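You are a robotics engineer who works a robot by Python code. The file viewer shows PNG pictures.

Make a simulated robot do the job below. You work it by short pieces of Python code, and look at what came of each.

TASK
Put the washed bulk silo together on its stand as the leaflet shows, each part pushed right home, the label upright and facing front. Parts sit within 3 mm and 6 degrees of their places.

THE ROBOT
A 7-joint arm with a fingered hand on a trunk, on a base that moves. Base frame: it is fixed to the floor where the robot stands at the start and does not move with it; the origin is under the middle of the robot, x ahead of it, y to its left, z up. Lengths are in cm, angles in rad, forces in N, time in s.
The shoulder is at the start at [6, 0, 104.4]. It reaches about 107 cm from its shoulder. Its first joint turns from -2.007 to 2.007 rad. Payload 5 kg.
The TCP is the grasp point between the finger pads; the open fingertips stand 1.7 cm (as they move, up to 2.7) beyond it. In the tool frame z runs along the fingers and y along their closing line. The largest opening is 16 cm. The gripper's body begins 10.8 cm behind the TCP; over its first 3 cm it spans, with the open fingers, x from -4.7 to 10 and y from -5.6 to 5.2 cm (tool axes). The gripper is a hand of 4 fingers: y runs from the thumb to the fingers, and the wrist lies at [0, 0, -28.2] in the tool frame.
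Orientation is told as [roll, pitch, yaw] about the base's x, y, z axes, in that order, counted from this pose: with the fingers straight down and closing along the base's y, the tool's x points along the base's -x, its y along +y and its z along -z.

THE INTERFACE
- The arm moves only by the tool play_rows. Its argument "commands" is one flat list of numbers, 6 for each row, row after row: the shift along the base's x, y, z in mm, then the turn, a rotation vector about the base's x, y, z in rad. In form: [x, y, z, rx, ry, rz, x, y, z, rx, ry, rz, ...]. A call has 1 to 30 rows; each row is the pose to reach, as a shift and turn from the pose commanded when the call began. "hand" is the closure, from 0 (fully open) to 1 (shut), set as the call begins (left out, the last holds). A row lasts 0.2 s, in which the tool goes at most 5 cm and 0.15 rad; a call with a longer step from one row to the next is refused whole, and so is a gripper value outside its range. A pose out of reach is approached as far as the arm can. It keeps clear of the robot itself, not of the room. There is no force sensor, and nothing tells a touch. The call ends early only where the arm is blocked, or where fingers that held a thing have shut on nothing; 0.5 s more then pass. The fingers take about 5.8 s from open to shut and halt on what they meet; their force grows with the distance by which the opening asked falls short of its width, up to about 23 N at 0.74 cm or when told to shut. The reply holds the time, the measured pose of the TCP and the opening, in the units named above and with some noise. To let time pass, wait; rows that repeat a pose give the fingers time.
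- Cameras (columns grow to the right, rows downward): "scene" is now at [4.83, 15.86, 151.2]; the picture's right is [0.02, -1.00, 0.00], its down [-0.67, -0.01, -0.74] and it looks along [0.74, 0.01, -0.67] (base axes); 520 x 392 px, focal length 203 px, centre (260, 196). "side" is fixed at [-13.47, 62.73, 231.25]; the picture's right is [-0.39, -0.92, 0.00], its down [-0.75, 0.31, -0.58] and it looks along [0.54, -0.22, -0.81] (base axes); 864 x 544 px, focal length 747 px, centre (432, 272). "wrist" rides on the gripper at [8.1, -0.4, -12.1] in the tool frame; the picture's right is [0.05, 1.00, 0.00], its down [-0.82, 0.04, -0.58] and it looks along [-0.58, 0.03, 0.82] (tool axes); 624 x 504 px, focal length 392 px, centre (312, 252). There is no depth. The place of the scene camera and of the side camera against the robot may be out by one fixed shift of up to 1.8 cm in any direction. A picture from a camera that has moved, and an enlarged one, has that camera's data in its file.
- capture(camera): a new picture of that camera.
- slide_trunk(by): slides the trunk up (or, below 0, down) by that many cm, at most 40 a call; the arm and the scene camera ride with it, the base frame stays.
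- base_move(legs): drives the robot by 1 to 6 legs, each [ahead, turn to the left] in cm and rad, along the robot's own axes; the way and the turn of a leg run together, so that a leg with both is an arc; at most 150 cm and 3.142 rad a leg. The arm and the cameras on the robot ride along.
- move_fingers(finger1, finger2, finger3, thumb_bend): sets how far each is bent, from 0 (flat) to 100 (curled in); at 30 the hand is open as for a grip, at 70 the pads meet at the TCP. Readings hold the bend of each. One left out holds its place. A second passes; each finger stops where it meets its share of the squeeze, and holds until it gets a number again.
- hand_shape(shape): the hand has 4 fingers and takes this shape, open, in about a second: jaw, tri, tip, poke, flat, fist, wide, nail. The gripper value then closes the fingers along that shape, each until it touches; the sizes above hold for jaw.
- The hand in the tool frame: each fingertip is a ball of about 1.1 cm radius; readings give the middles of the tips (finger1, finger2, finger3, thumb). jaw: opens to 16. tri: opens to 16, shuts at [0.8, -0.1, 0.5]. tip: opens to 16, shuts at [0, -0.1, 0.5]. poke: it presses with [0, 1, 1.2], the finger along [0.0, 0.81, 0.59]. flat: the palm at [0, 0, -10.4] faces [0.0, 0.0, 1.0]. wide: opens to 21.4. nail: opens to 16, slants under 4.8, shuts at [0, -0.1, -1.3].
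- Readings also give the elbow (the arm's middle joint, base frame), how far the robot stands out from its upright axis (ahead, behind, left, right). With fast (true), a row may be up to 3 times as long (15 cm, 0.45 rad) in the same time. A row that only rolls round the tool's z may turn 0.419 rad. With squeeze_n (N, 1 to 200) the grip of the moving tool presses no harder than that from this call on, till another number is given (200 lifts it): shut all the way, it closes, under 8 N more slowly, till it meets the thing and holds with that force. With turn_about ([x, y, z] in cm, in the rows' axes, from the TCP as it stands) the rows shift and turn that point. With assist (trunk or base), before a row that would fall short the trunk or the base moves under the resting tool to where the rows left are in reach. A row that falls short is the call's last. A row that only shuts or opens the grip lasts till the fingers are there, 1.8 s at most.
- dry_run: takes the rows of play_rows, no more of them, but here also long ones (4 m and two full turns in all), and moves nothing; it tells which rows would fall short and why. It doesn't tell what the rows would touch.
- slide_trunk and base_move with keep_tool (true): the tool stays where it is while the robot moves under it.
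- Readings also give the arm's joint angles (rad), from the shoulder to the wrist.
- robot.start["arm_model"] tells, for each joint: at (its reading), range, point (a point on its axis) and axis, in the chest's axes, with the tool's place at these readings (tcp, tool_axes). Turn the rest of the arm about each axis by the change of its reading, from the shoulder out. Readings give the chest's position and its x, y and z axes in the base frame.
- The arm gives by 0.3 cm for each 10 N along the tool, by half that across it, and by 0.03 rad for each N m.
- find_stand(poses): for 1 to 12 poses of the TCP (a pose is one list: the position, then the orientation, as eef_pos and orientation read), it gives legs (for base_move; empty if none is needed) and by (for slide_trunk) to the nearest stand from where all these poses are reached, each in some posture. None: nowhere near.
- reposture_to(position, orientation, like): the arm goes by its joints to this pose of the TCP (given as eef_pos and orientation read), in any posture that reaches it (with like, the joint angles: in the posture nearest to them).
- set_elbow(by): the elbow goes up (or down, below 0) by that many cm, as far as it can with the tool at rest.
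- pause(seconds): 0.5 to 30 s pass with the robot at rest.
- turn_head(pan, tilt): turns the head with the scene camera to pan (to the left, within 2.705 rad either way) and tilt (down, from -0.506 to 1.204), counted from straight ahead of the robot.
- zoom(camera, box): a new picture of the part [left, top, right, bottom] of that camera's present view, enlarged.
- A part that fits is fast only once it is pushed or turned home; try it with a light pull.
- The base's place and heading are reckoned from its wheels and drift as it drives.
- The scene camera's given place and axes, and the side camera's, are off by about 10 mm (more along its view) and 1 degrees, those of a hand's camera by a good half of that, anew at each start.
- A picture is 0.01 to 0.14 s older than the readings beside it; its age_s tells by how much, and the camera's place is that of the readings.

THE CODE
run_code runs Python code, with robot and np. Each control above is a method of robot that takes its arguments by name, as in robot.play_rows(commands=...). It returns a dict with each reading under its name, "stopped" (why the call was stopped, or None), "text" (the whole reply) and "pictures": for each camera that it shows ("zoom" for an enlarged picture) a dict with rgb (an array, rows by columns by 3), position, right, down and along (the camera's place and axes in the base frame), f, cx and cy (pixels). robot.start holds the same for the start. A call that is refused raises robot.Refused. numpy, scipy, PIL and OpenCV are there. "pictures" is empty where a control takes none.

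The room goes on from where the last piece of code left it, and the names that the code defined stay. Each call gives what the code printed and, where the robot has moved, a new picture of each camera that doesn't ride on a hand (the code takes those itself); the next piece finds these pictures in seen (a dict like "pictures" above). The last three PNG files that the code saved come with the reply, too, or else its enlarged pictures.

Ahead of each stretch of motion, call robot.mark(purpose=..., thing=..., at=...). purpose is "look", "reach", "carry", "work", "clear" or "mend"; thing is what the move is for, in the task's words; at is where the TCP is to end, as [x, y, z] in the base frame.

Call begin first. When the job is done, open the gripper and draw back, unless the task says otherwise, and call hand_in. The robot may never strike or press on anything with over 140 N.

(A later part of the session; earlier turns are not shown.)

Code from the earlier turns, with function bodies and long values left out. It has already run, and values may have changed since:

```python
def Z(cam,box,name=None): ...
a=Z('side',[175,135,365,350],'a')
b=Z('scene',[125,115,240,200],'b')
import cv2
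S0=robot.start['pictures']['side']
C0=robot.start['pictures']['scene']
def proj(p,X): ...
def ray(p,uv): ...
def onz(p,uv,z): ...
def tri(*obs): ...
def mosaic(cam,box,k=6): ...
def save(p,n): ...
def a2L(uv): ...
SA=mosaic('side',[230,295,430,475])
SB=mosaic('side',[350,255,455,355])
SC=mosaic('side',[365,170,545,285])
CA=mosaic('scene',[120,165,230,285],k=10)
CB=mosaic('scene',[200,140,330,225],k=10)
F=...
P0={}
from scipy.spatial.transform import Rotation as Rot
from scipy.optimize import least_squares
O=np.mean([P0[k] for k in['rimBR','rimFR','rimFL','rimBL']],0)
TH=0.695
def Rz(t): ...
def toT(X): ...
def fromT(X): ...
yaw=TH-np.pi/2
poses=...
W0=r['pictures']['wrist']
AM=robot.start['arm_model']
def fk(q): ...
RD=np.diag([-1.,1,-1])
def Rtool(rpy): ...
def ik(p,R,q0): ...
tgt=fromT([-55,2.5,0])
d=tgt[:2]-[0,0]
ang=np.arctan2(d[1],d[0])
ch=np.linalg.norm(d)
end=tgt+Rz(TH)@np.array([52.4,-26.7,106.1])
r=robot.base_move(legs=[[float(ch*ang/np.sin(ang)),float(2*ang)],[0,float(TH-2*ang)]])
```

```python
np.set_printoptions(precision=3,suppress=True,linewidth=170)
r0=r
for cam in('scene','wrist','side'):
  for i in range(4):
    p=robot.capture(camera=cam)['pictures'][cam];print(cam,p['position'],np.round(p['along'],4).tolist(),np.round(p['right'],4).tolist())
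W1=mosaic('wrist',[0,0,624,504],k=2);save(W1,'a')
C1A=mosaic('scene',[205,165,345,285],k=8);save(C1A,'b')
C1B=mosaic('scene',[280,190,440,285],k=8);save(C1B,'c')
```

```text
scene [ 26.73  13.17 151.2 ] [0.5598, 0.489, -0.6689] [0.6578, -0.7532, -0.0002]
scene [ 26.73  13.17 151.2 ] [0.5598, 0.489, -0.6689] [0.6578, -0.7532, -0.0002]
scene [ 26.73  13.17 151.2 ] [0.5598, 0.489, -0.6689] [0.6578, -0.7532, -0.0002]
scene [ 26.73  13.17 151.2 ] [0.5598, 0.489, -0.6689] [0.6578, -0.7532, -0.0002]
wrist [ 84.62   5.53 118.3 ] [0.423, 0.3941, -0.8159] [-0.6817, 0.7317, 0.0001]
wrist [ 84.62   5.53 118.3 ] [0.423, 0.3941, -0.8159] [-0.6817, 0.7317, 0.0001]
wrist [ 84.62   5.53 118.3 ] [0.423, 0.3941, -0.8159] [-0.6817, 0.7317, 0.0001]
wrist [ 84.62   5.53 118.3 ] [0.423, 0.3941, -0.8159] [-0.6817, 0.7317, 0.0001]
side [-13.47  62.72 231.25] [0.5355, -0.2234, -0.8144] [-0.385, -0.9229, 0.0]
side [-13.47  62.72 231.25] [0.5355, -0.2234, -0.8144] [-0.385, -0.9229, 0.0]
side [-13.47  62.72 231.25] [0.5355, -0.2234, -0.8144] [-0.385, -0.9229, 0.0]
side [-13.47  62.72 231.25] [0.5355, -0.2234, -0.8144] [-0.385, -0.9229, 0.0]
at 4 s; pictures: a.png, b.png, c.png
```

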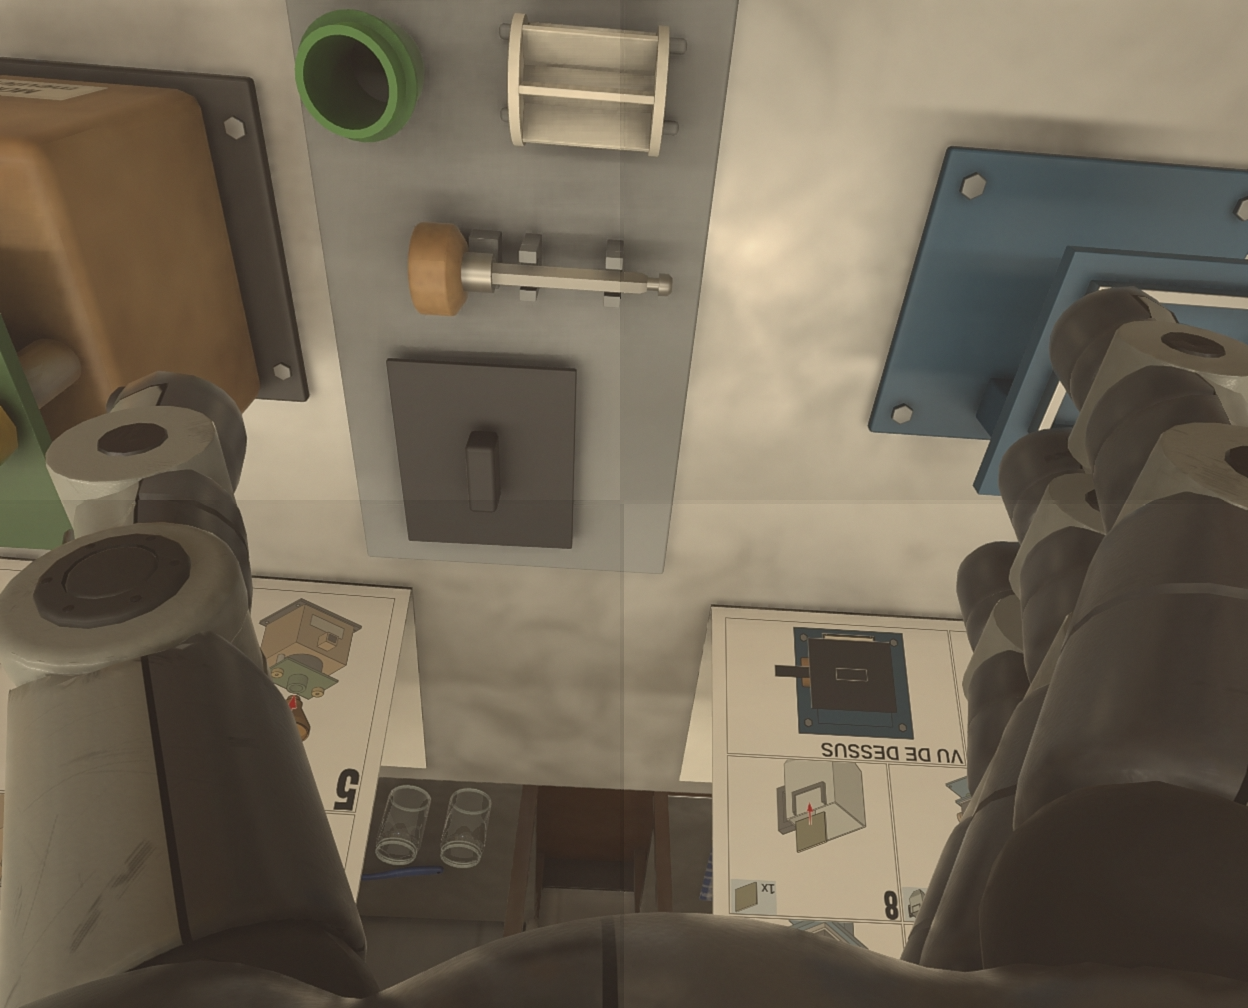

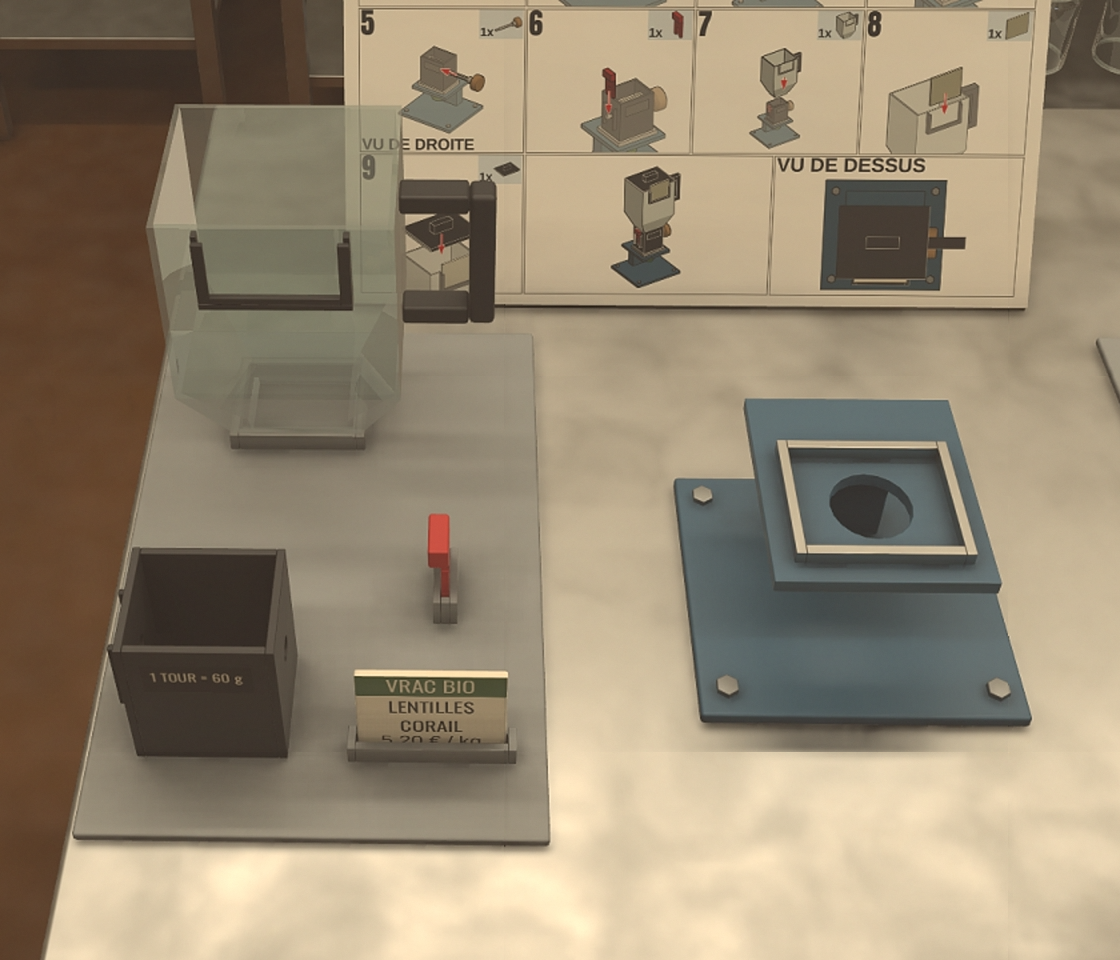

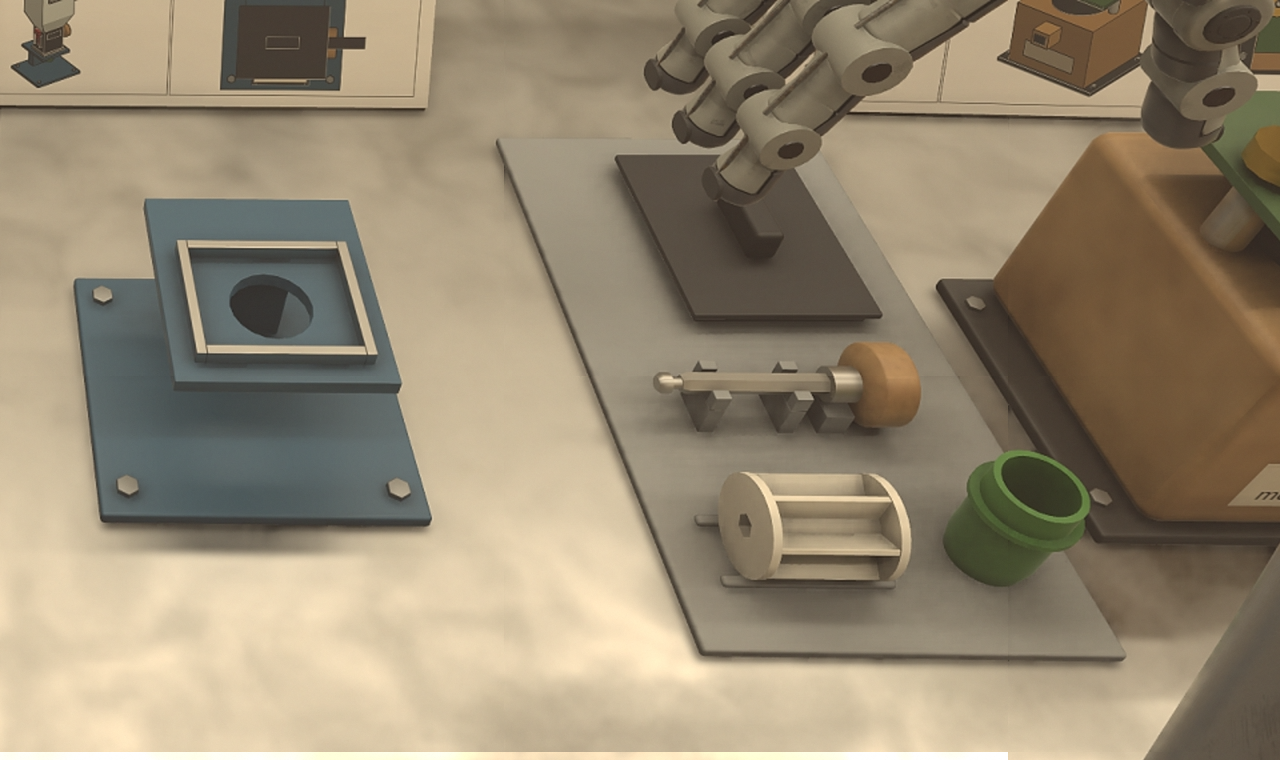

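```python
# view tagging: g = group ('side','c0','c1','w')
for p in (SA,SB,SC,S0,a): p['g']='side'
for p in (CA,CB,C0,b): p['g']='c0'
for p in (C1A,C1B): p['g']='c1'
W1['g']='w';W0['g']='w'
OBS=[(k,p,uv) for k,v in F.items() for p,uv in v]
def add(p,**kw):
    for k,uv in kw.items(): OBS.append((k,p,uv))
add(W1,boltFR=(974,186),plFR=(1074,251),plBR=(979,493),mrBL=(664,573),mrBR=(368,556),lidFL=(576,370),lidFR=(387,360),lidBR=(408,540),lidBL=(572,548),spout=(347,79),axtip=(664,285),mbF=(234,128),mbB=(282,372))
add(C1A,plBL=(745,399),plBR=(948,400),plFR=(1001,584),plFL=(775,582),rimBL=(777,440),rimBR=(946,441),rimFR=(977,554),rimFL=(796,553),boltBL=(702,494),boltFL=(727,684),boltFR=(999,687),mlFR=(549,841),mlFL=(73,835),hBL=(132,548),hBR=(286,549),hFR=(277,652),hFL=(112,651),hFLb=(136,754),hFRb=(287,756),labL=(355,672),labR=(507,673),hopBL=(174,105),hopBR=(401,107),hopFR=(398,229),hopFL=(147,227),clip=(439,529))
add(C1B,mrBL=(497,139),mrFL=(700,654),mrFR=(1125,656),lidBL=(615,155),lidFL=(694,316),lidFR=(882,316),spout=(1041,485),rotL=(745,524),axtip=(664,382),mbB=(975,302),mbF=(1101,496))
add(SC,mbB=(552,111),mbF=(794,207));add(CB,mbB=(823,271))
CORR={g:np.zeros(6) for g in('side','c0','c1','w')}
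def Rc(p):
    M=np.array([p['right'],p['down'],p['along']]).T;u,s,v=np.linalg.svd(M);return u@v
def cor(p,C=None):
    c=(C or CORR)[p['g']];R=Rc(p);q=dict(p)
    q['position']=np.array(p['position'])+R@c[:3];R2=R@Rot.from_rotvec(c[3:]).as_matrix()
    q['right'],q['down'],q['along']=R2.T;return q
def toolof(r): return np.array(r['eef_pos']),Rtool(r['orientation'])
for rr,w in((robot.start,W0),(r0,W1)):
    t,R=toolof(rr);print((w['position']-t)@R,Rot.from_matrix(R.T@Rc(w)).as_rotvec())
def BA(verbose=True):
    names=sorted({k for k,_,_ in OBS if sum(o[0]==k for o in OBS)>1});gs=list(CORR)
    X0=[tri(*[(cor(p),uv) for k,p,uv in OBS if k==n])[0] for n in names]
    views={}
    for k,p,uv in OBS:
        if k in names: views.setdefault(id(p),(p,[],[]));views[id(p)][1].append(names.index(k));views[id(p)][2].append(uv)
    def f(x):
        C={g:x[6*i:6*i+6] for i,g in enumerate(gs)};X=x[6*len(gs):].reshape(-1,3);res=[]
        for p,ii,uv in views.values(): res.append((proj(cor(p,C),X[ii])-np.array(uv)).ravel()/1.0)
        for g in gs: res.append(C[g]/(np.r_[[.4]*3,[.008]*3] if g=='w' else np.r_[[2]*3,[.025]*3]))
        return np.concatenate(res)
    s=least_squares(f,np.r_[np.concatenate([CORR[g] for g in gs]),np.ravel(X0)],loss='soft_l1',f_scale=2,x_scale='jac')
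    for i,g in enumerate(gs): CORR[g]=s.x[6*i:6*i+6];print(g,CORR[g])
    X=dict(zip(names,s.x[6*len(gs):].reshape(-1,3)))
    if verbose:
        for n in names: print(n,toT(X[n]),[round(float(np.linalg.norm(proj(cor(p),X[n])-uv)),1) for k,p,uv in OBS if k==n])
    return X
P1=BA()
```

```text
[  8.004  -0.451 -12.156] [-0.486 -0.467  1.468]
[  8.036  -0.543 -12.341] [-0.491 -0.468  1.466]
side [-0.275  0.019 -1.106  0.004 -0.005  0.004]
c0 [-0.76   0.637  1.67   0.004 -0.001  0.019]
c1 [-0.32   0.204  2.213  0.009  0.002  0.021]
w [-0.042 -0.028 -0.124  0.003  0.003 -0.004]
axtip [  1.526 -21.34   81.583] [0.2, 0.9, 0.3, 0.7]
boltBL [ 8.93   6.197 79.791] [0.5, 0.1, 0.7]
boltFL [-3.243  6.364 79.799] [0.2, 0.4, 0.6]
boltFR [-3.381 -7.071 79.643] [0.2, 0.6, 0.3, 0.2]
clip [ 2.508 20.713 84.47 ] [1.0, 0.7, 4.2]
hBL [-1.161 35.129 88.139] [1.5, 0.3, 1.6]
hBR [-1.151 27.876 87.926] [0.4, 0.7, 0.6]
hFL [-7.125 35.142 88.302] [1.1, 1.1, 0.1]
hFLb [-6.921 35.247 79.5  ] [0.6, 1.0, 1.6]
hFR [-6.987 27.943 87.961] [1.5, 1.2, 3.3]
hFRb [-6.953 28.063 79.285] [1.4, 0.6, 1.1]
hopBL [20.804 34.783 97.979] [0.2, 0.9, 1.4]
hopBR [20.707 22.626 97.738] [2.2, 2.1, 0.3]
hopFL [10.831 34.853 97.832] [0.0, 0.2, 0.3]
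hopFR [10.598 22.714 97.837] [5.1, 2.6, 3.9]
labL [-6.343 24.442 85.483] [0.2, 0.1, 0.2]
labR [-6.497 17.468 85.473] [0.9, 0.3, 1.6]
lidBL [ 19.082 -25.421  80.055] [0.4, 0.6, 0.3, 1.4]
lidBR [ 19.099 -35.534  80.056] [0.2, 0.8, 0.8]
lidFL [  6.996 -25.508  80.026] [1.0, 1.1, 0.3, 1.0]
lidFR [  7.    -35.518  80.   ] [0.3, 0.3, 0.6, 0.4]
mbB [  8.298 -41.375  79.55 ] [0.2, 0.3, 0.1, 0.1]
mbF [ -3.808 -41.337  79.384] [0.8, 0.7, 0.8]
mlBL [22.311 37.341 79.517] [0.5, 0.6]
mlFL [-10.907  37.676  79.106] [0.4, 1.1, 1.4]
mlFR [-11.104  15.528  78.88 ] [0.1, 0.3, 0.2]
mrBL [ 21.663 -19.441  78.962] [0.3, 0.7, 0.4, 0.6]
mrBR [ 21.377 -38.565  78.92 ] [0.4, 0.7, 0.6]
mrFL [-11.683 -18.963  78.96 ] [1.4, 0.8, 2.9]
mrFR [-11.778 -38.253  78.677] [0.2, 0.5, 0.5]
plBL [ 8.837  4.723 87.512] [0.2, 0.4, 0.5]
plBR [ 8.752 -5.815 87.397] [0.3, 0.1, 0.5, 0.4]
plFL [-2.81   4.855 87.488] [0.2, 0.4, 0.7]
plFR [-2.821 -5.713 87.262] [0.7, 0.5, 0.7, 0.5]
rimBL [ 5.263  3.672 88.306] [0.5, 0.8, 0.2]
rimBR [ 5.208 -4.731 88.191] [0.3, 0.6, 0.9]
rimFL [-1.725  3.695 88.18 ] [0.6, 2.1, 2.4]
rimFR [-1.728 -4.692 87.989] [0.5, 1.5, 1.4]
rotL [ -6.639 -22.083  81.511] [0.4, 0.6, 0.6]
spout [ -6.794 -34.245  84.883] [1.3, 0.1, 0.9, 0.2]
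at 4 s; pictures: none, as the robot has not moved
```

```python
from scipy.ndimage import gaussian_filter1d
LOG=[(robot.start,W0),(r0,W1)]
CMD=[np.array(r0['eef_pos'])+[0,0,0.15],Rtool([0,0,0.698])]
def RT(yaw=-np.pi/2,rv=(0,0,0)):
    # tool orientation: yaw against the table frame, then a small turn (rotvec in table axes)
    return Rot.from_rotvec(Rz(TH)@np.array(rv,float)).as_matrix()@Rtool([0,0,TH+yaw])
def plan(wps,v=4.0,w=0.14,acc=1.3,rnd=2.0):
    Ps=[CMD[0]];Rs=[np.zeros(3)]
    for wp in wps:
        p,R=wp if isinstance(wp,tuple) and len(wp)==2 else (wp,None)
        Ps.append(fromT(p));Rs.append(Rs[-1] if R is None else Rot.from_matrix(R@CMD[1].T).as_rotvec())
    Q=np.c_[np.array(Ps)-CMD[0],np.array(Rs)*v/w]
    seg=np.maximum(np.linalg.norm(np.diff(Q[:,:3],axis=0),axis=1),np.linalg.norm(np.diff(Q[:,3:],axis=0),axis=1))+1e-6
    s=np.r_[0,np.cumsum(seg)];n=max(int(s[-1]/0.05),20);ss=np.linspace(0,s[-1],n)
    D=np.stack([np.interp(ss,s,Q[:,i]) for i in range(6)],1)
    if len(wps)>1 and rnd>0:
        E=np.r_[2*D[0]-D[:0:-1],D,2*D[-1]-D[-2::-1]];D=gaussian_filter1d(E,rnd/(ss[1]),axis=0,mode='nearest')[n-1:2*n-1]
        D[0]=Q[0];D[-1]=Q[-1]
    Lg=s[-1];vv=min(v,np.sqrt(Lg*acc));ta=vv/acc;T=Lg/vv+ta;N=max(1,int(np.ceil(T)))
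    t=np.arange(1,N+1)*T/N
    d=np.where(t<ta,.5*acc*t*t,np.where(t<T-ta,vv*(t-ta/2),Lg-.5*acc*(T-t)**2))
    rows=np.stack([np.interp(d,ss,D[:,i]) for i in range(6)],1);rows[:,:3]*=10;rows[:,3:]*=w/v
    return rows
def report(r):
    global LAST
    LAST=r;w=robot.capture(camera='wrist')['pictures']['wrist'];w['g']='w';LOG.append((r,w))
    t,R=toolof(r)
    print('stop',r['stopped'],'| T',toT(t),'cmd',toT(CMD[0]),'rot err',Rot.from_matrix(R@CMD[1].T).as_rotvec()@Rz(TH),'open',r['opening'],'clock',r['clock'])
    print('  tips',r['fingertips'],'bend',r['bend'],'q',r['joint angles'],'chest z',r['chest position'][2])
    return r
def play(rows,**kw):
    rows=np.atleast_2d(rows)
    r=robot.play_rows(commands=[float(x) for x in rows.ravel()],**kw)
    CMD[0]=CMD[0]+rows[-1,:3]/10;CMD[1]=Rot.from_rotvec(rows[-1,3:]).as_matrix()@CMD[1]
    if r['stopped']: print(r['text'])
    return report(r)
def go(wps,v=4.0,w=0.14,acc=1.3,rnd=2.0,hold=0,**kw):
    rows=plan(wps,v,w,acc,rnd)
    if hold: rows=np.r_[rows,np.repeat(rows[-1:],hold,0)]
    assert len(rows)<=30,len(rows)
    return play(rows,**kw)
def dry(wps,**kw):
    rows=plan(wps,**kw);print(len(rows),robot.dry_run(commands=[float(x) for x in rows.ravel()])['text'])
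def mark(purpose,thing,at): robot.mark(purpose=purpose,thing=thing,at=[float(x) for x in fromT(at)])
def H(op): return float(1-op/16)
def shot(cam,box,k,name=None):
    p=mosaic(cam,box,k);p['g']={'wrist':'w','scene':'c1','side':'side'}[cam]
    if name: save(p,name)
    return p
print('funnel',toT(tri((cor(S0),(499,97)),(cor(C0),(306,122)))[0]),'green plate',toT(tri((cor(S0),(498,157)),(cor(CB),(1010,100)))[0]),toT(CMD[0]))
wp=[((-6.8,-33.5,95),RT())]
dry(wp)
mark('reach','spout',(-6.8,-34.2,85))
r=robot.hand_shape(shape='tip');report(r)
go(wp,hand=H(7.5))
W2=shot('wrist',[0,0,624,504],2,'a')
```

```text
funnel [  2.001 -50.537 107.179] green plate [ -2.044 -43.839  94.571] [ -3.248 -23.434 106.11 ]
15 every row is in reach
fingertips at the last pose, as now bent (base frame): [[99.3, 9.3, 94.4], [101.2, 7.0, 94.4], [103.1, 4.7, 94.4], [87.2, -4.7, 94.5]]
stop None | T [ -3.26  -23.463 105.96 ] cmd [ -3.248 -23.434 106.11 ] rot err [ 0.002 -0.002 -0.001] open 15.98 clock 5.3
  tips [[3.01, 12.02, -0.98], [0.03, 9.01, 0.57], [-3.02, 11.97, -1.0], [-0.01, -9.31, 0.42]] bend [5.0, 30.0, 5.0, 25.0] q [0.595, 0.283, 0.091, 1.548, -0.485, 1.564, -2.532] chest z 104.29
stop None | T [ -6.652 -33.668  95.03 ] cmd [ -6.8 -33.5  95. ] rot err [ 0.004 -0.003  0.001] open 7.42 clock 8.8
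  tips [[3.05, 12.2, -1.21], [0.0, 4.7, 0.55], [-3.01, 12.23, -1.24], [-0.01, -5.02, 0.43]] bend [3.0, 52.0, 3.0, 51.0] q [0.56, 0.44, -0.197, 1.618, -0.258, 1.286, -1.141] chest z 104.29
at 9 s; pictures: scene, side, a.png
```

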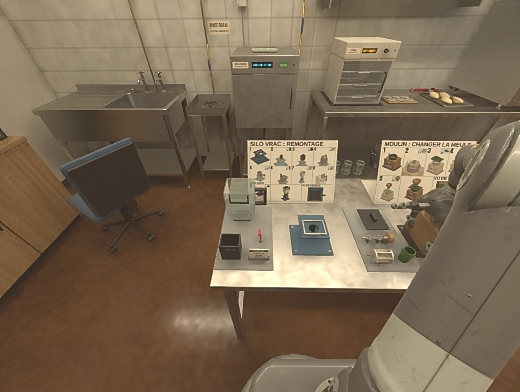

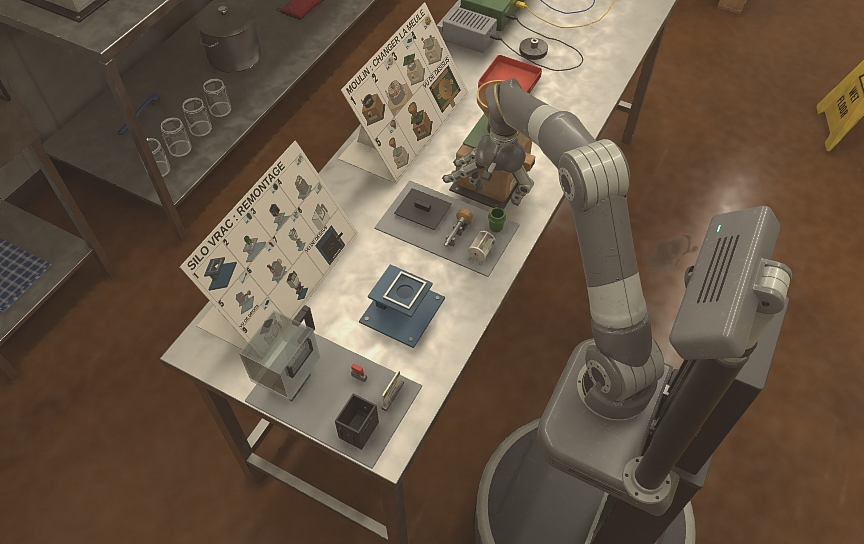

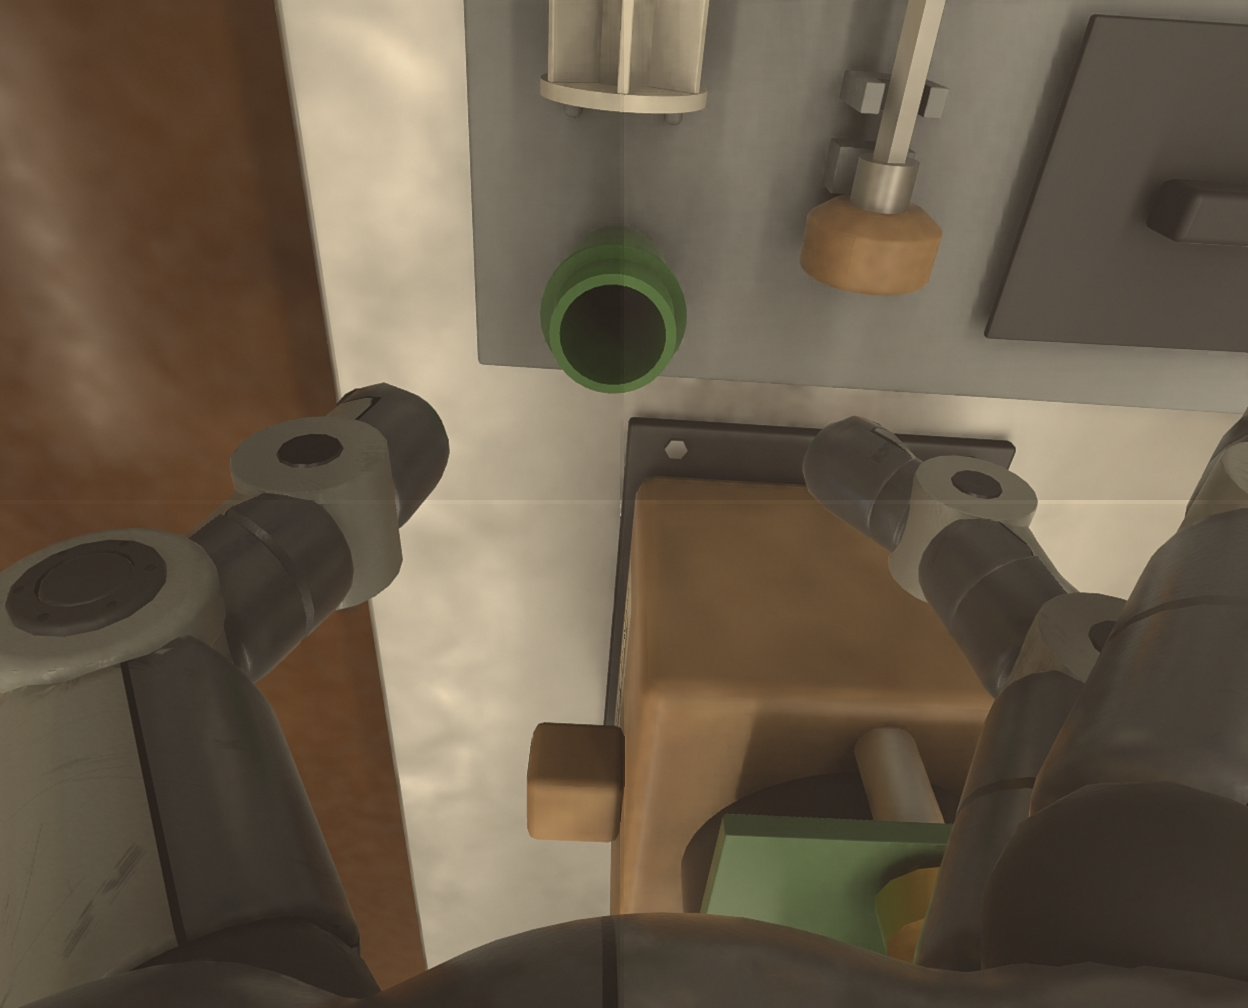

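```python
for rr,w in LOG:
    t,R=toolof(rr);print(t,w['position'],np.round(w['along'],4).tolist(),(w['position']-t)@R,Rot.from_matrix(R.T@Rc(w)).as_rotvec())
print({k:v for k,v in seen['scene'].items() if k!='rgb'})
add(W2,mrFR=(479,363),mbF=(676,450),lidFL=(1091,15),lidFR=(987,336),spout=(613,333))
OBS=[o for o in OBS if o[0] not in('hopFR',)]
LEVEL=[['boltBL','boltFL','boltFR'],['plBL','plBR','plFL','plFR'],['rimBL','rimBR','rimFL','rimFR'],['mlBL','mlFL','mlFR','mrBL','mrBR','mrFL','mrFR'],['lidBL','lidBR','lidFL','lidFR'],['mbB','mbF']]
FIX=[]  # (view, uv, known base point, sigma px)
def BA(verbose=True):
    names=sorted({k for k,_,_ in OBS if sum(o[0]==k for o in OBS)>1});gs=list(CORR)
    X0=[tri(*[(cor(p),uv) for k,p,uv in OBS if k==n])[0] for n in names]
    views={}
    for k,p,uv in OBS:
        if k in names: views.setdefault(id(p),(p,[],[]));views[id(p)][1].append(names.index(k));views[id(p)][2].append(uv)
    lv=[[names.index(n) for n in l if n in names] for l in LEVEL]
    def f(x):
        C={g:x[6*i:6*i+6] for i,g in enumerate(gs)};X=x[6*len(gs):].reshape(-1,3);res=[]
        for p,ii,uv in views.values(): res.append((proj(cor(p,C),X[ii])-np.array(uv)).ravel()/1.0)
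        for g in gs: res.append(C[g]/(np.r_[[.4]*3,[.008]*3] if g=='w' else np.r_[[2]*3,[.025]*3]))
        for l in lv: res.append((X[l,2]-X[l,2].mean())/0.03)
        for p,uv,Y,sg in FIX: res.append((proj(cor(p,C),Y)-uv)/sg)
        return np.concatenate(res)
    s=least_squares(f,np.r_[np.concatenate([CORR[g] for g in gs]),np.ravel(X0)],loss='soft_l1',f_scale=2,x_scale='jac')
    for i,g in enumerate(gs): CORR[g]=s.x[6*i:6*i+6];print(g,CORR[g])
    X=dict(zip(names,s.x[6*len(gs):].reshape(-1,3)))
    if verbose:
        for n in names: print(n,toT(X[n]),[round(float(np.linalg.norm(proj(cor(p),X[n])-uv)),1) for k,p,uv in OBS if k==n])
    return X
P1=BA()
def tips(r):
    t,R=toolof(r);return t+np.array(r['fingertips'])@R.T
def drawballs(p,Xs,rad=1.1,im=None):
    q=cor(p);im=p['rgb'].copy() if im is None else im
    for X in Xs:
        d=X-q['position'];D=np.linalg.norm(d);d/=D;e1=np.cross(d,[0,0,1.]);e1/=np.linalg.norm(e1);e2=np.cross(d,e1)
        th=np.linspace(0,2*np.pi,40)[:,None];uv=proj(q,X+rad*(np.cos(th)*e1+np.sin(th)*e2))
        cv2.polylines(im,[np.round(uv*16).astype(np.int32)],True,(255,0,0),1,cv2.LINE_AA,4)
    return im
r2=LAST
save(drawballs(W2,tips(r2))[300:700,200:1100],'a')
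S2=shot('side',[420,120,560,240],6);save(drawballs(S2,tips(r2)),'b')
save(drawballs(C1B,tips(r0))[0:260,600:1280].repeat(2,0).repeat(2,1),'c')
```

```text
[ 52.42 -26.66 106.12] [ 44.38 -27.16 118.25] [0.5766, 0.0293, -0.8165] [  8.004  -0.451 -12.156] [-0.486 -0.467  1.468]
[ 90.42  11.12 105.96] [ 84.62   5.53 118.3 ] [0.423, 0.3941, -0.8159] [  8.036  -0.543 -12.341] [-0.491 -0.468  1.466]
[ 90.43  11.09 105.96] [ 84.62   5.48 118.3 ] [0.4231, 0.3944, -0.8157] [  8.031  -0.547 -12.357] [-0.49  -0.466  1.466]
[94.36  1.08 95.03] [ 88.83   7.   107.06] [0.3931, -0.4198, -0.8181] [  8.137  -0.414 -11.999] [-0.492 -0.467  1.466]
{'position': array([ 26.75,  13.2 , 151.19]), 'right': array([ 0.657, -0.754,  0.   ]), 'down': array([-0.504, -0.439, -0.743]), 'along': array([ 0.56 ,  0.488, -0.669]), 'f': 202.6, 'cx': 260.0, 'cy': 196.0, 'age_s': 0.029}
side [-1.402  0.517 -0.965  0.006  0.004 -0.004]
c0 [-0.953  0.584  1.622  0.001  0.005  0.01 ]
c1 [-0.464  0.092  2.302  0.     0.005  0.016]
w [-0.168 -0.031 -0.141  0.014  0.002 -0.008]
axtip [  1.171 -21.596  81.362] [0.2, 0.9, 0.3, 0.8]
boltBL [ 8.482  5.99  79.396] [0.6, 0.3, 0.7]
boltFL [-3.639  6.101 79.405] [0.1, 0.7, 0.5]
boltFR [-3.796 -7.316 79.402] [0.1, 0.6, 0.4, 0.3]
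clip [ 2.111 20.518 83.984] [1.1, 0.7, 4.2]
hBL [-1.548 34.963 87.599] [1.4, 0.2, 1.6]
hBR [-1.528 27.704 87.428] [0.2, 0.7, 0.7]
hFL [-7.511 34.969 87.811] [1.0, 1.0, 0.0]
hFLb [-7.392 35.017 79.011] [0.6, 0.9, 1.5]
hFR [-7.367 27.764 87.515] [1.6, 1.2, 3.4]
hFRb [-7.414 27.826 78.838] [1.4, 0.6, 1.1]
hopBL [20.512 34.714 97.249] [0.3, 1.1, 1.1]
hopBR [20.437 22.543 97.085] [1.8, 2.0, 0.1]
hopFL [10.537 34.768 97.19 ] [0.2, 0.2, 0.3]
labL [-6.738 24.244 85.05 ] [0.2, 0.1, 0.2]
labR [-6.881 17.263 85.083] [1.0, 0.3, 1.6]
lidBL [ 18.695 -25.633  79.761] [0.4, 0.9, 0.5, 1.2]
lidBR [ 18.765 -35.785  79.768] [0.0, 0.7, 0.6]
lidFL [  6.629 -25.782  79.765] [1.2, 0.8, 0.6, 1.3, 0.7]
lidFR [  6.711 -35.834  79.77 ] [0.7, 0.4, 0.9, 0.6, 1.1]
mbB [  7.979 -41.676  79.367] [0.1, 0.2, 0.3, 0.3]
mbF [ -4.164 -41.624  79.362] [1.0, 0.5, 0.7, 0.1]
mlBL [21.892 37.14  78.671] [0.6, 1.2]
mlFL [-11.397  37.442  78.659] [0.6, 1.2, 1.1]
mlFR [-11.598  15.302  78.651] [0.7, 0.6, 0.8]
mrBL [ 21.227 -19.633  78.651] [0.9, 1.2, 0.2, 0.4]
mrBR [ 21.018 -38.801  78.661] [0.4, 0.7, 0.5]
mrFL [-12.004 -19.361  78.668] [1.4, 1.5, 2.9]
mrFR [-12.152 -38.567  78.669] [0.2, 0.5, 0.6, 0.6]
plBL [ 8.513  4.533 87.045] [0.3, 0.7, 0.3]
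plBR [ 8.42  -5.994 87.042] [0.4, 0.3, 0.2, 0.4]
plFL [-3.102  4.62  87.052] [0.5, 1.1, 0.6]
plFR [-3.172 -5.906 87.03 ] [0.3, 0.8, 0.8, 0.5]
rimBL [ 4.974  3.462 87.832] [0.6, 1.2, 0.3]
rimBR [ 4.898 -4.928 87.826] [0.4, 0.6, 0.9]
rimFL [-2.055  3.498 87.825] [0.5, 2.0, 2.3]
rimFR [-2.114 -4.838 87.815] [0.3, 2.2, 1.0]
rotL [ -6.994 -22.359  81.358] [0.3, 0.6, 0.7]
spout [ -7.075 -34.551  84.765] [1.1, 0.2, 1.6, 0.2, 0.4]
at 9 s; pictures: a.png, b.png, c.png
```

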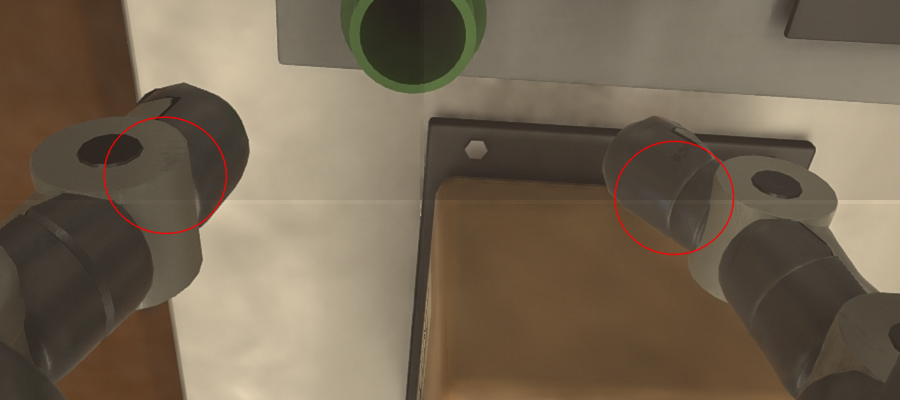

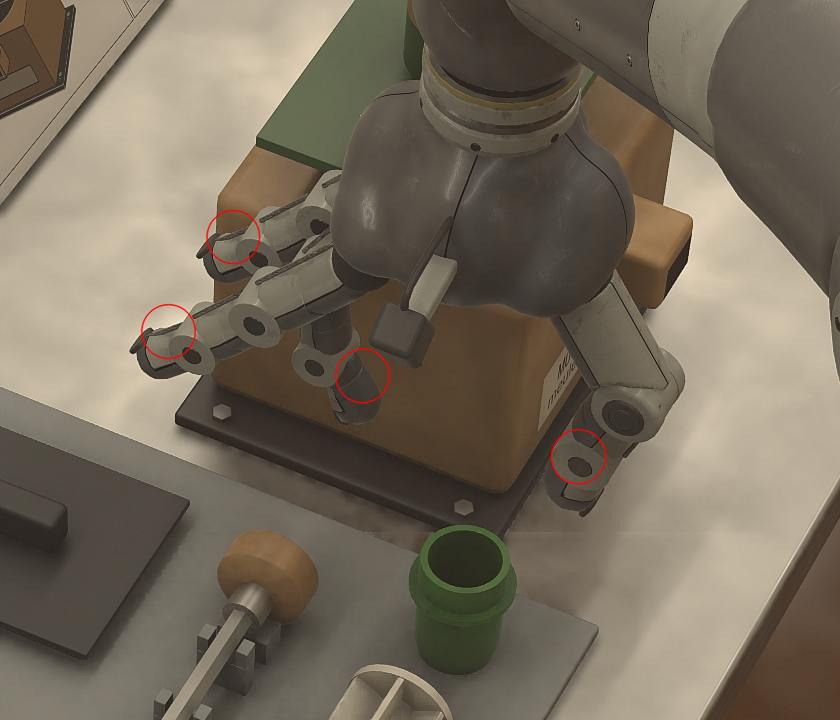

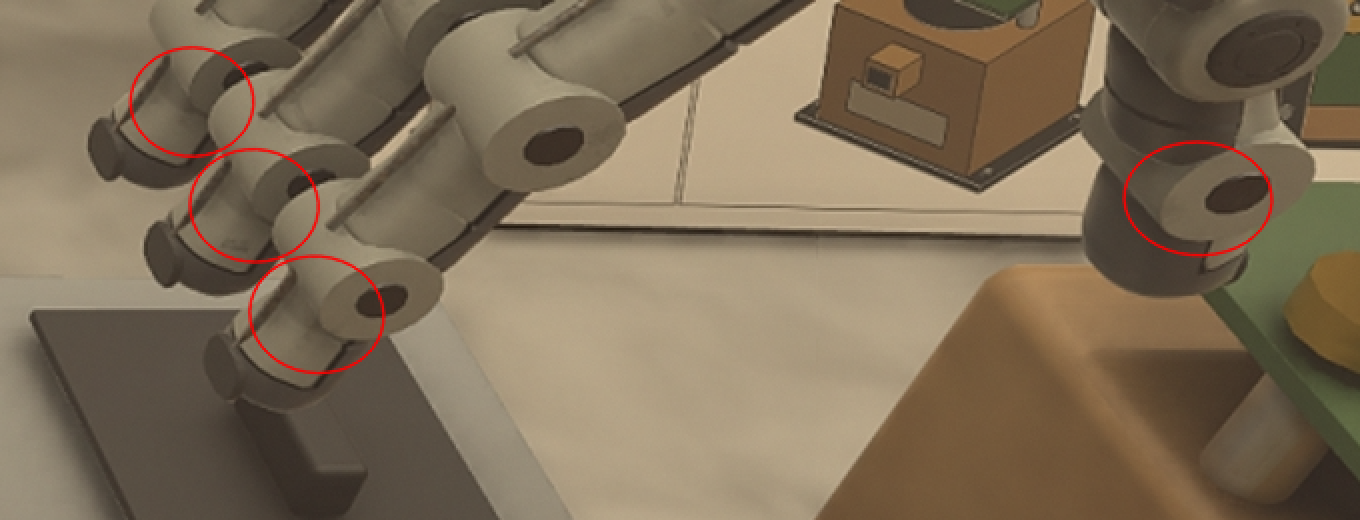

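```python
def crop(p,box,s):
    l,t,r,b=[int(x) for x in box];q=dict(p)
    q['rgb']=cv2.resize(p['rgb'][t:b,l:r],None,fx=s,fy=s,interpolation=cv2.INTER_CUBIC)
    q['f']=p['f']*s;q['cx']=(p['cx']-l+.5)*s-.5;q['cy']=(p['cy']-t+.5)*s-.5;return q
def br(p,g=0.6):
    im=p['rgb'] if isinstance(p,dict) else p
    return (255*(im/255.)**g).astype(np.uint8)
W2z=shot('wrist',[130,170,500,290],4);save(br(W2z),'a')
W1f=crop(W1,[930,260,1230,660],3);W1t=crop(W1,[40,260,300,660],3);save(np.hstack([br(W1f),br(W1t)]),'b')
S2c=crop(S2,[100,180,700,540],2.5);save(br(S2c),'c')
```

```text
at 9 s; pictures: a.png, b.png, c.png
```

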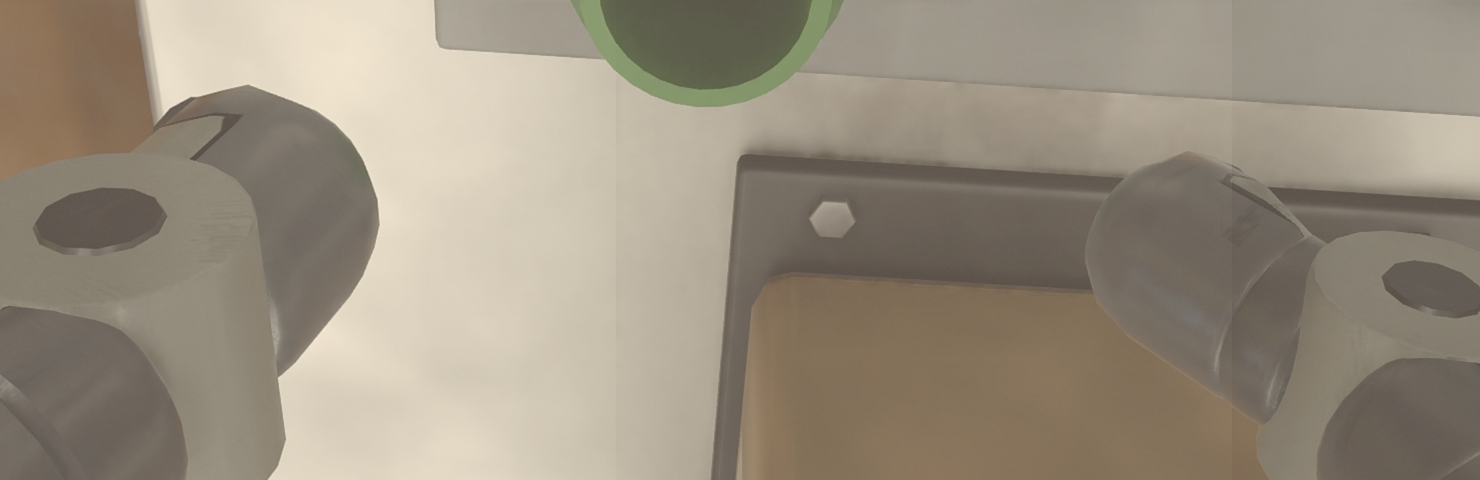

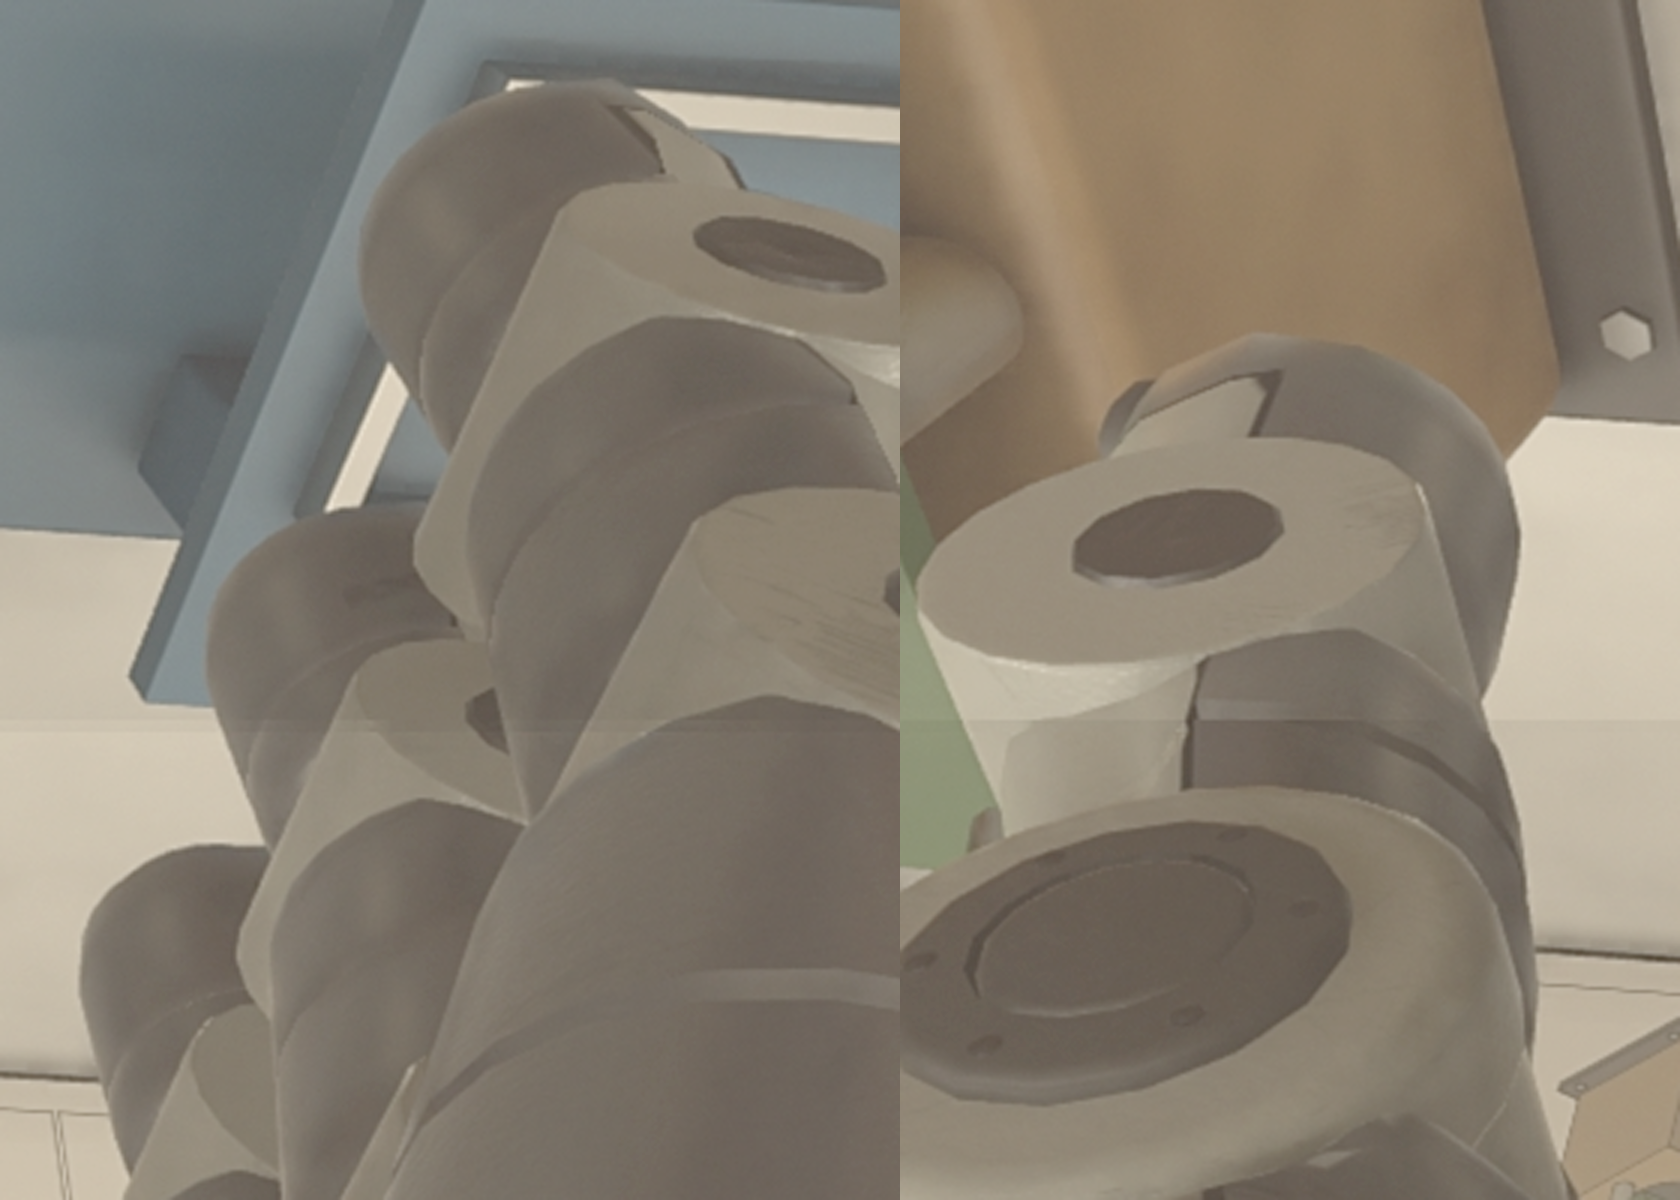

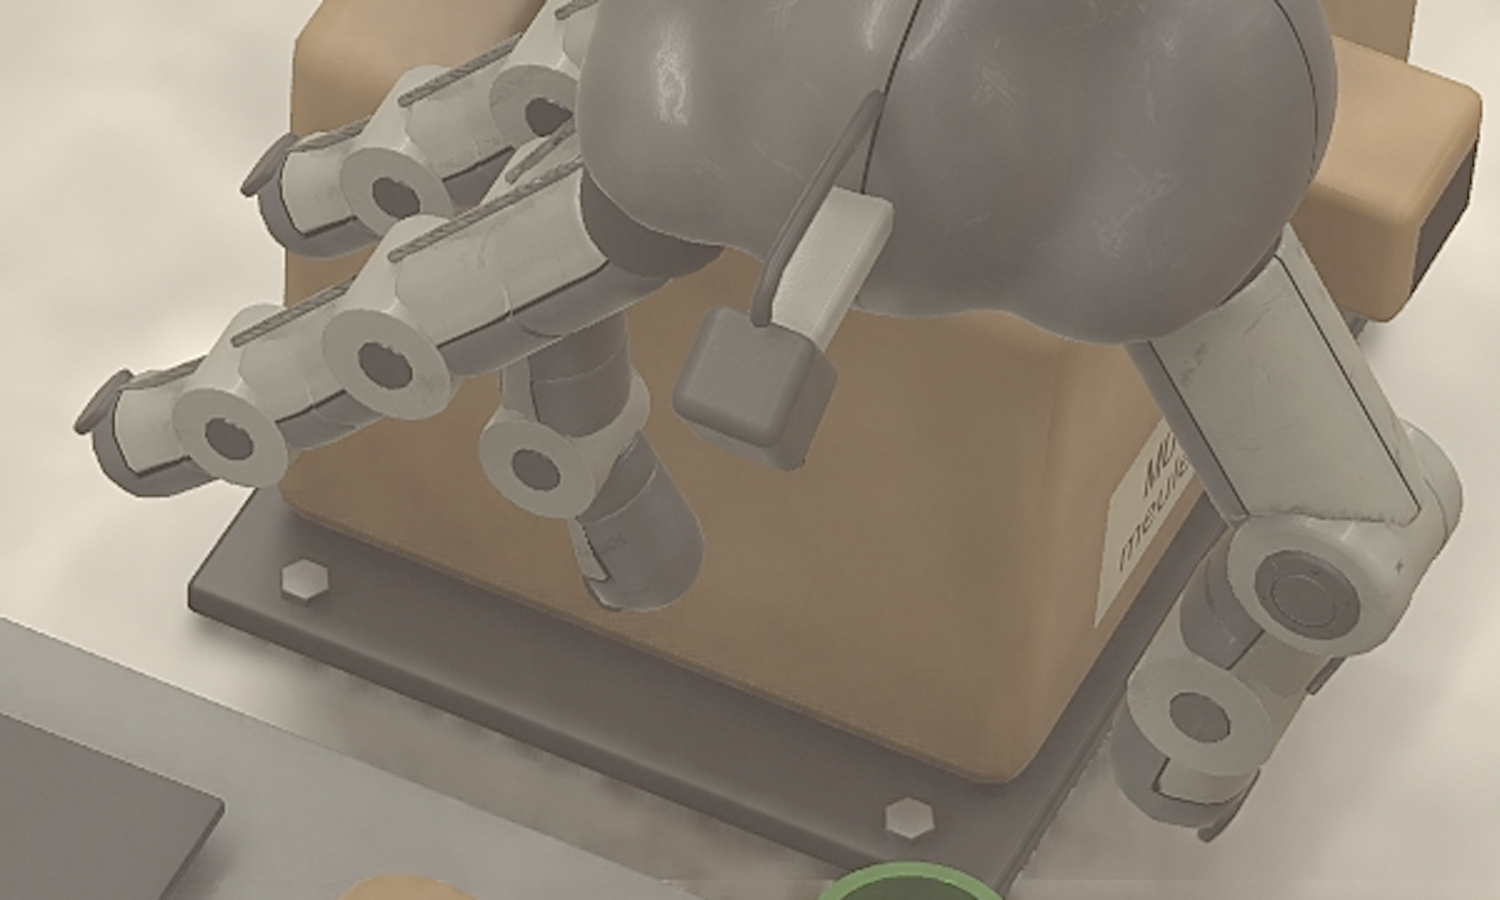

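```python
MR0=Rot.from_matrix(np.array(AM['tool_axes'])@Rc(W0)).as_matrix()
Mt0=np.array(AM['tool_axes'])@(W0['position']-(np.array(AM['tcp'])+[0,0,104.4]))
print(Mt0,Rot.from_matrix(MR0).as_rotvec())
def toolcam(w):
    R=Rc(w)@MR0.T;return w['position']-R@Mt0,R
def toolfk(r):
    p,R,_=fk(r['joint angles']);A=np.array(r['chest axes']).T
    return A@p+np.array(r['chest position']),A@R
def rpy(R): return Rot.from_matrix(Rz(TH).T@R@RD).as_euler('xyz')
def cmp(i):
    rr,w=LOG[i]
    for n,(t,R) in(('read',toolof(rr)),('cam ',toolcam(w)),('fk  ',toolfk(rr))): print(i,n,toT(t),np.round(rpy(R),4).tolist())
    print(rr['chest position'],rr['chest axes'])
for i in range(len(LOG)): cmp(i)
```

```text
[  8.068  -0.51  -12.139] [-0.49  -0.466  1.468]
0 read [-56.628 -28.116 106.12 ] [0.004, -0.003, -0.695]
0 cam  [-56.585 -28.127 106.12 ] [0.0009, -0.001, -0.6951]
0 fk   [-56.488 -28.041 105.97 ] [0.0024, -0.0003, -0.6944]
[-0.02, 0.03, 104.33] [[1.0, 0.0, 0.0], [0.0, 1.0, 0.0], [0.0, 0.0, 1.0]]
1 read [ -3.248 -23.434 105.96 ] [0.001, 0.0, 0.003]
1 cam  [ -3.193 -23.457 106.178] [0.0007, -0.002, 0.0046]
1 fk   [ -3.076 -23.451 105.924] [0.0009, 0.0006, 0.0026]
[33.26, -2.06, 104.29] [[0.7658, 0.6431, 0.0], [-0.6431, 0.7658, 0.0002], [0.0001, -0.0001, 1.0]]
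2 read [ -3.26  -23.463 105.96 ] [0.002, -0.002, 0.002]
2 cam  [ -3.221 -23.494 106.181] [0.0015, -0.0023, 0.0038]
2 fk   [ -3.086 -23.455 105.924] [0.0024, -0.0002, 0.0008]
[33.25, -2.05, 104.29] [[0.7666, 0.6421, -0.0001], [-0.6421, 0.7666, 0.0], [0.0001, 0.0, 1.0]]
3 read [ -6.652 -33.668  95.03 ] [0.003, 0.004, -1.57]
3 cam  [ -6.533 -33.623  94.908] [0.0038, 0.0019, -1.5684]
3 fk   [ -6.554 -33.605  94.889] [0.0048, 0.0034, -1.5711]
[33.25, -2.05, 104.29] [[0.7666, 0.6422, -0.0001], [-0.6422, 0.7666, 0.0], [0.0001, 0.0, 1.0]]
at 9 s; pictures: none, as the robot has not moved
```

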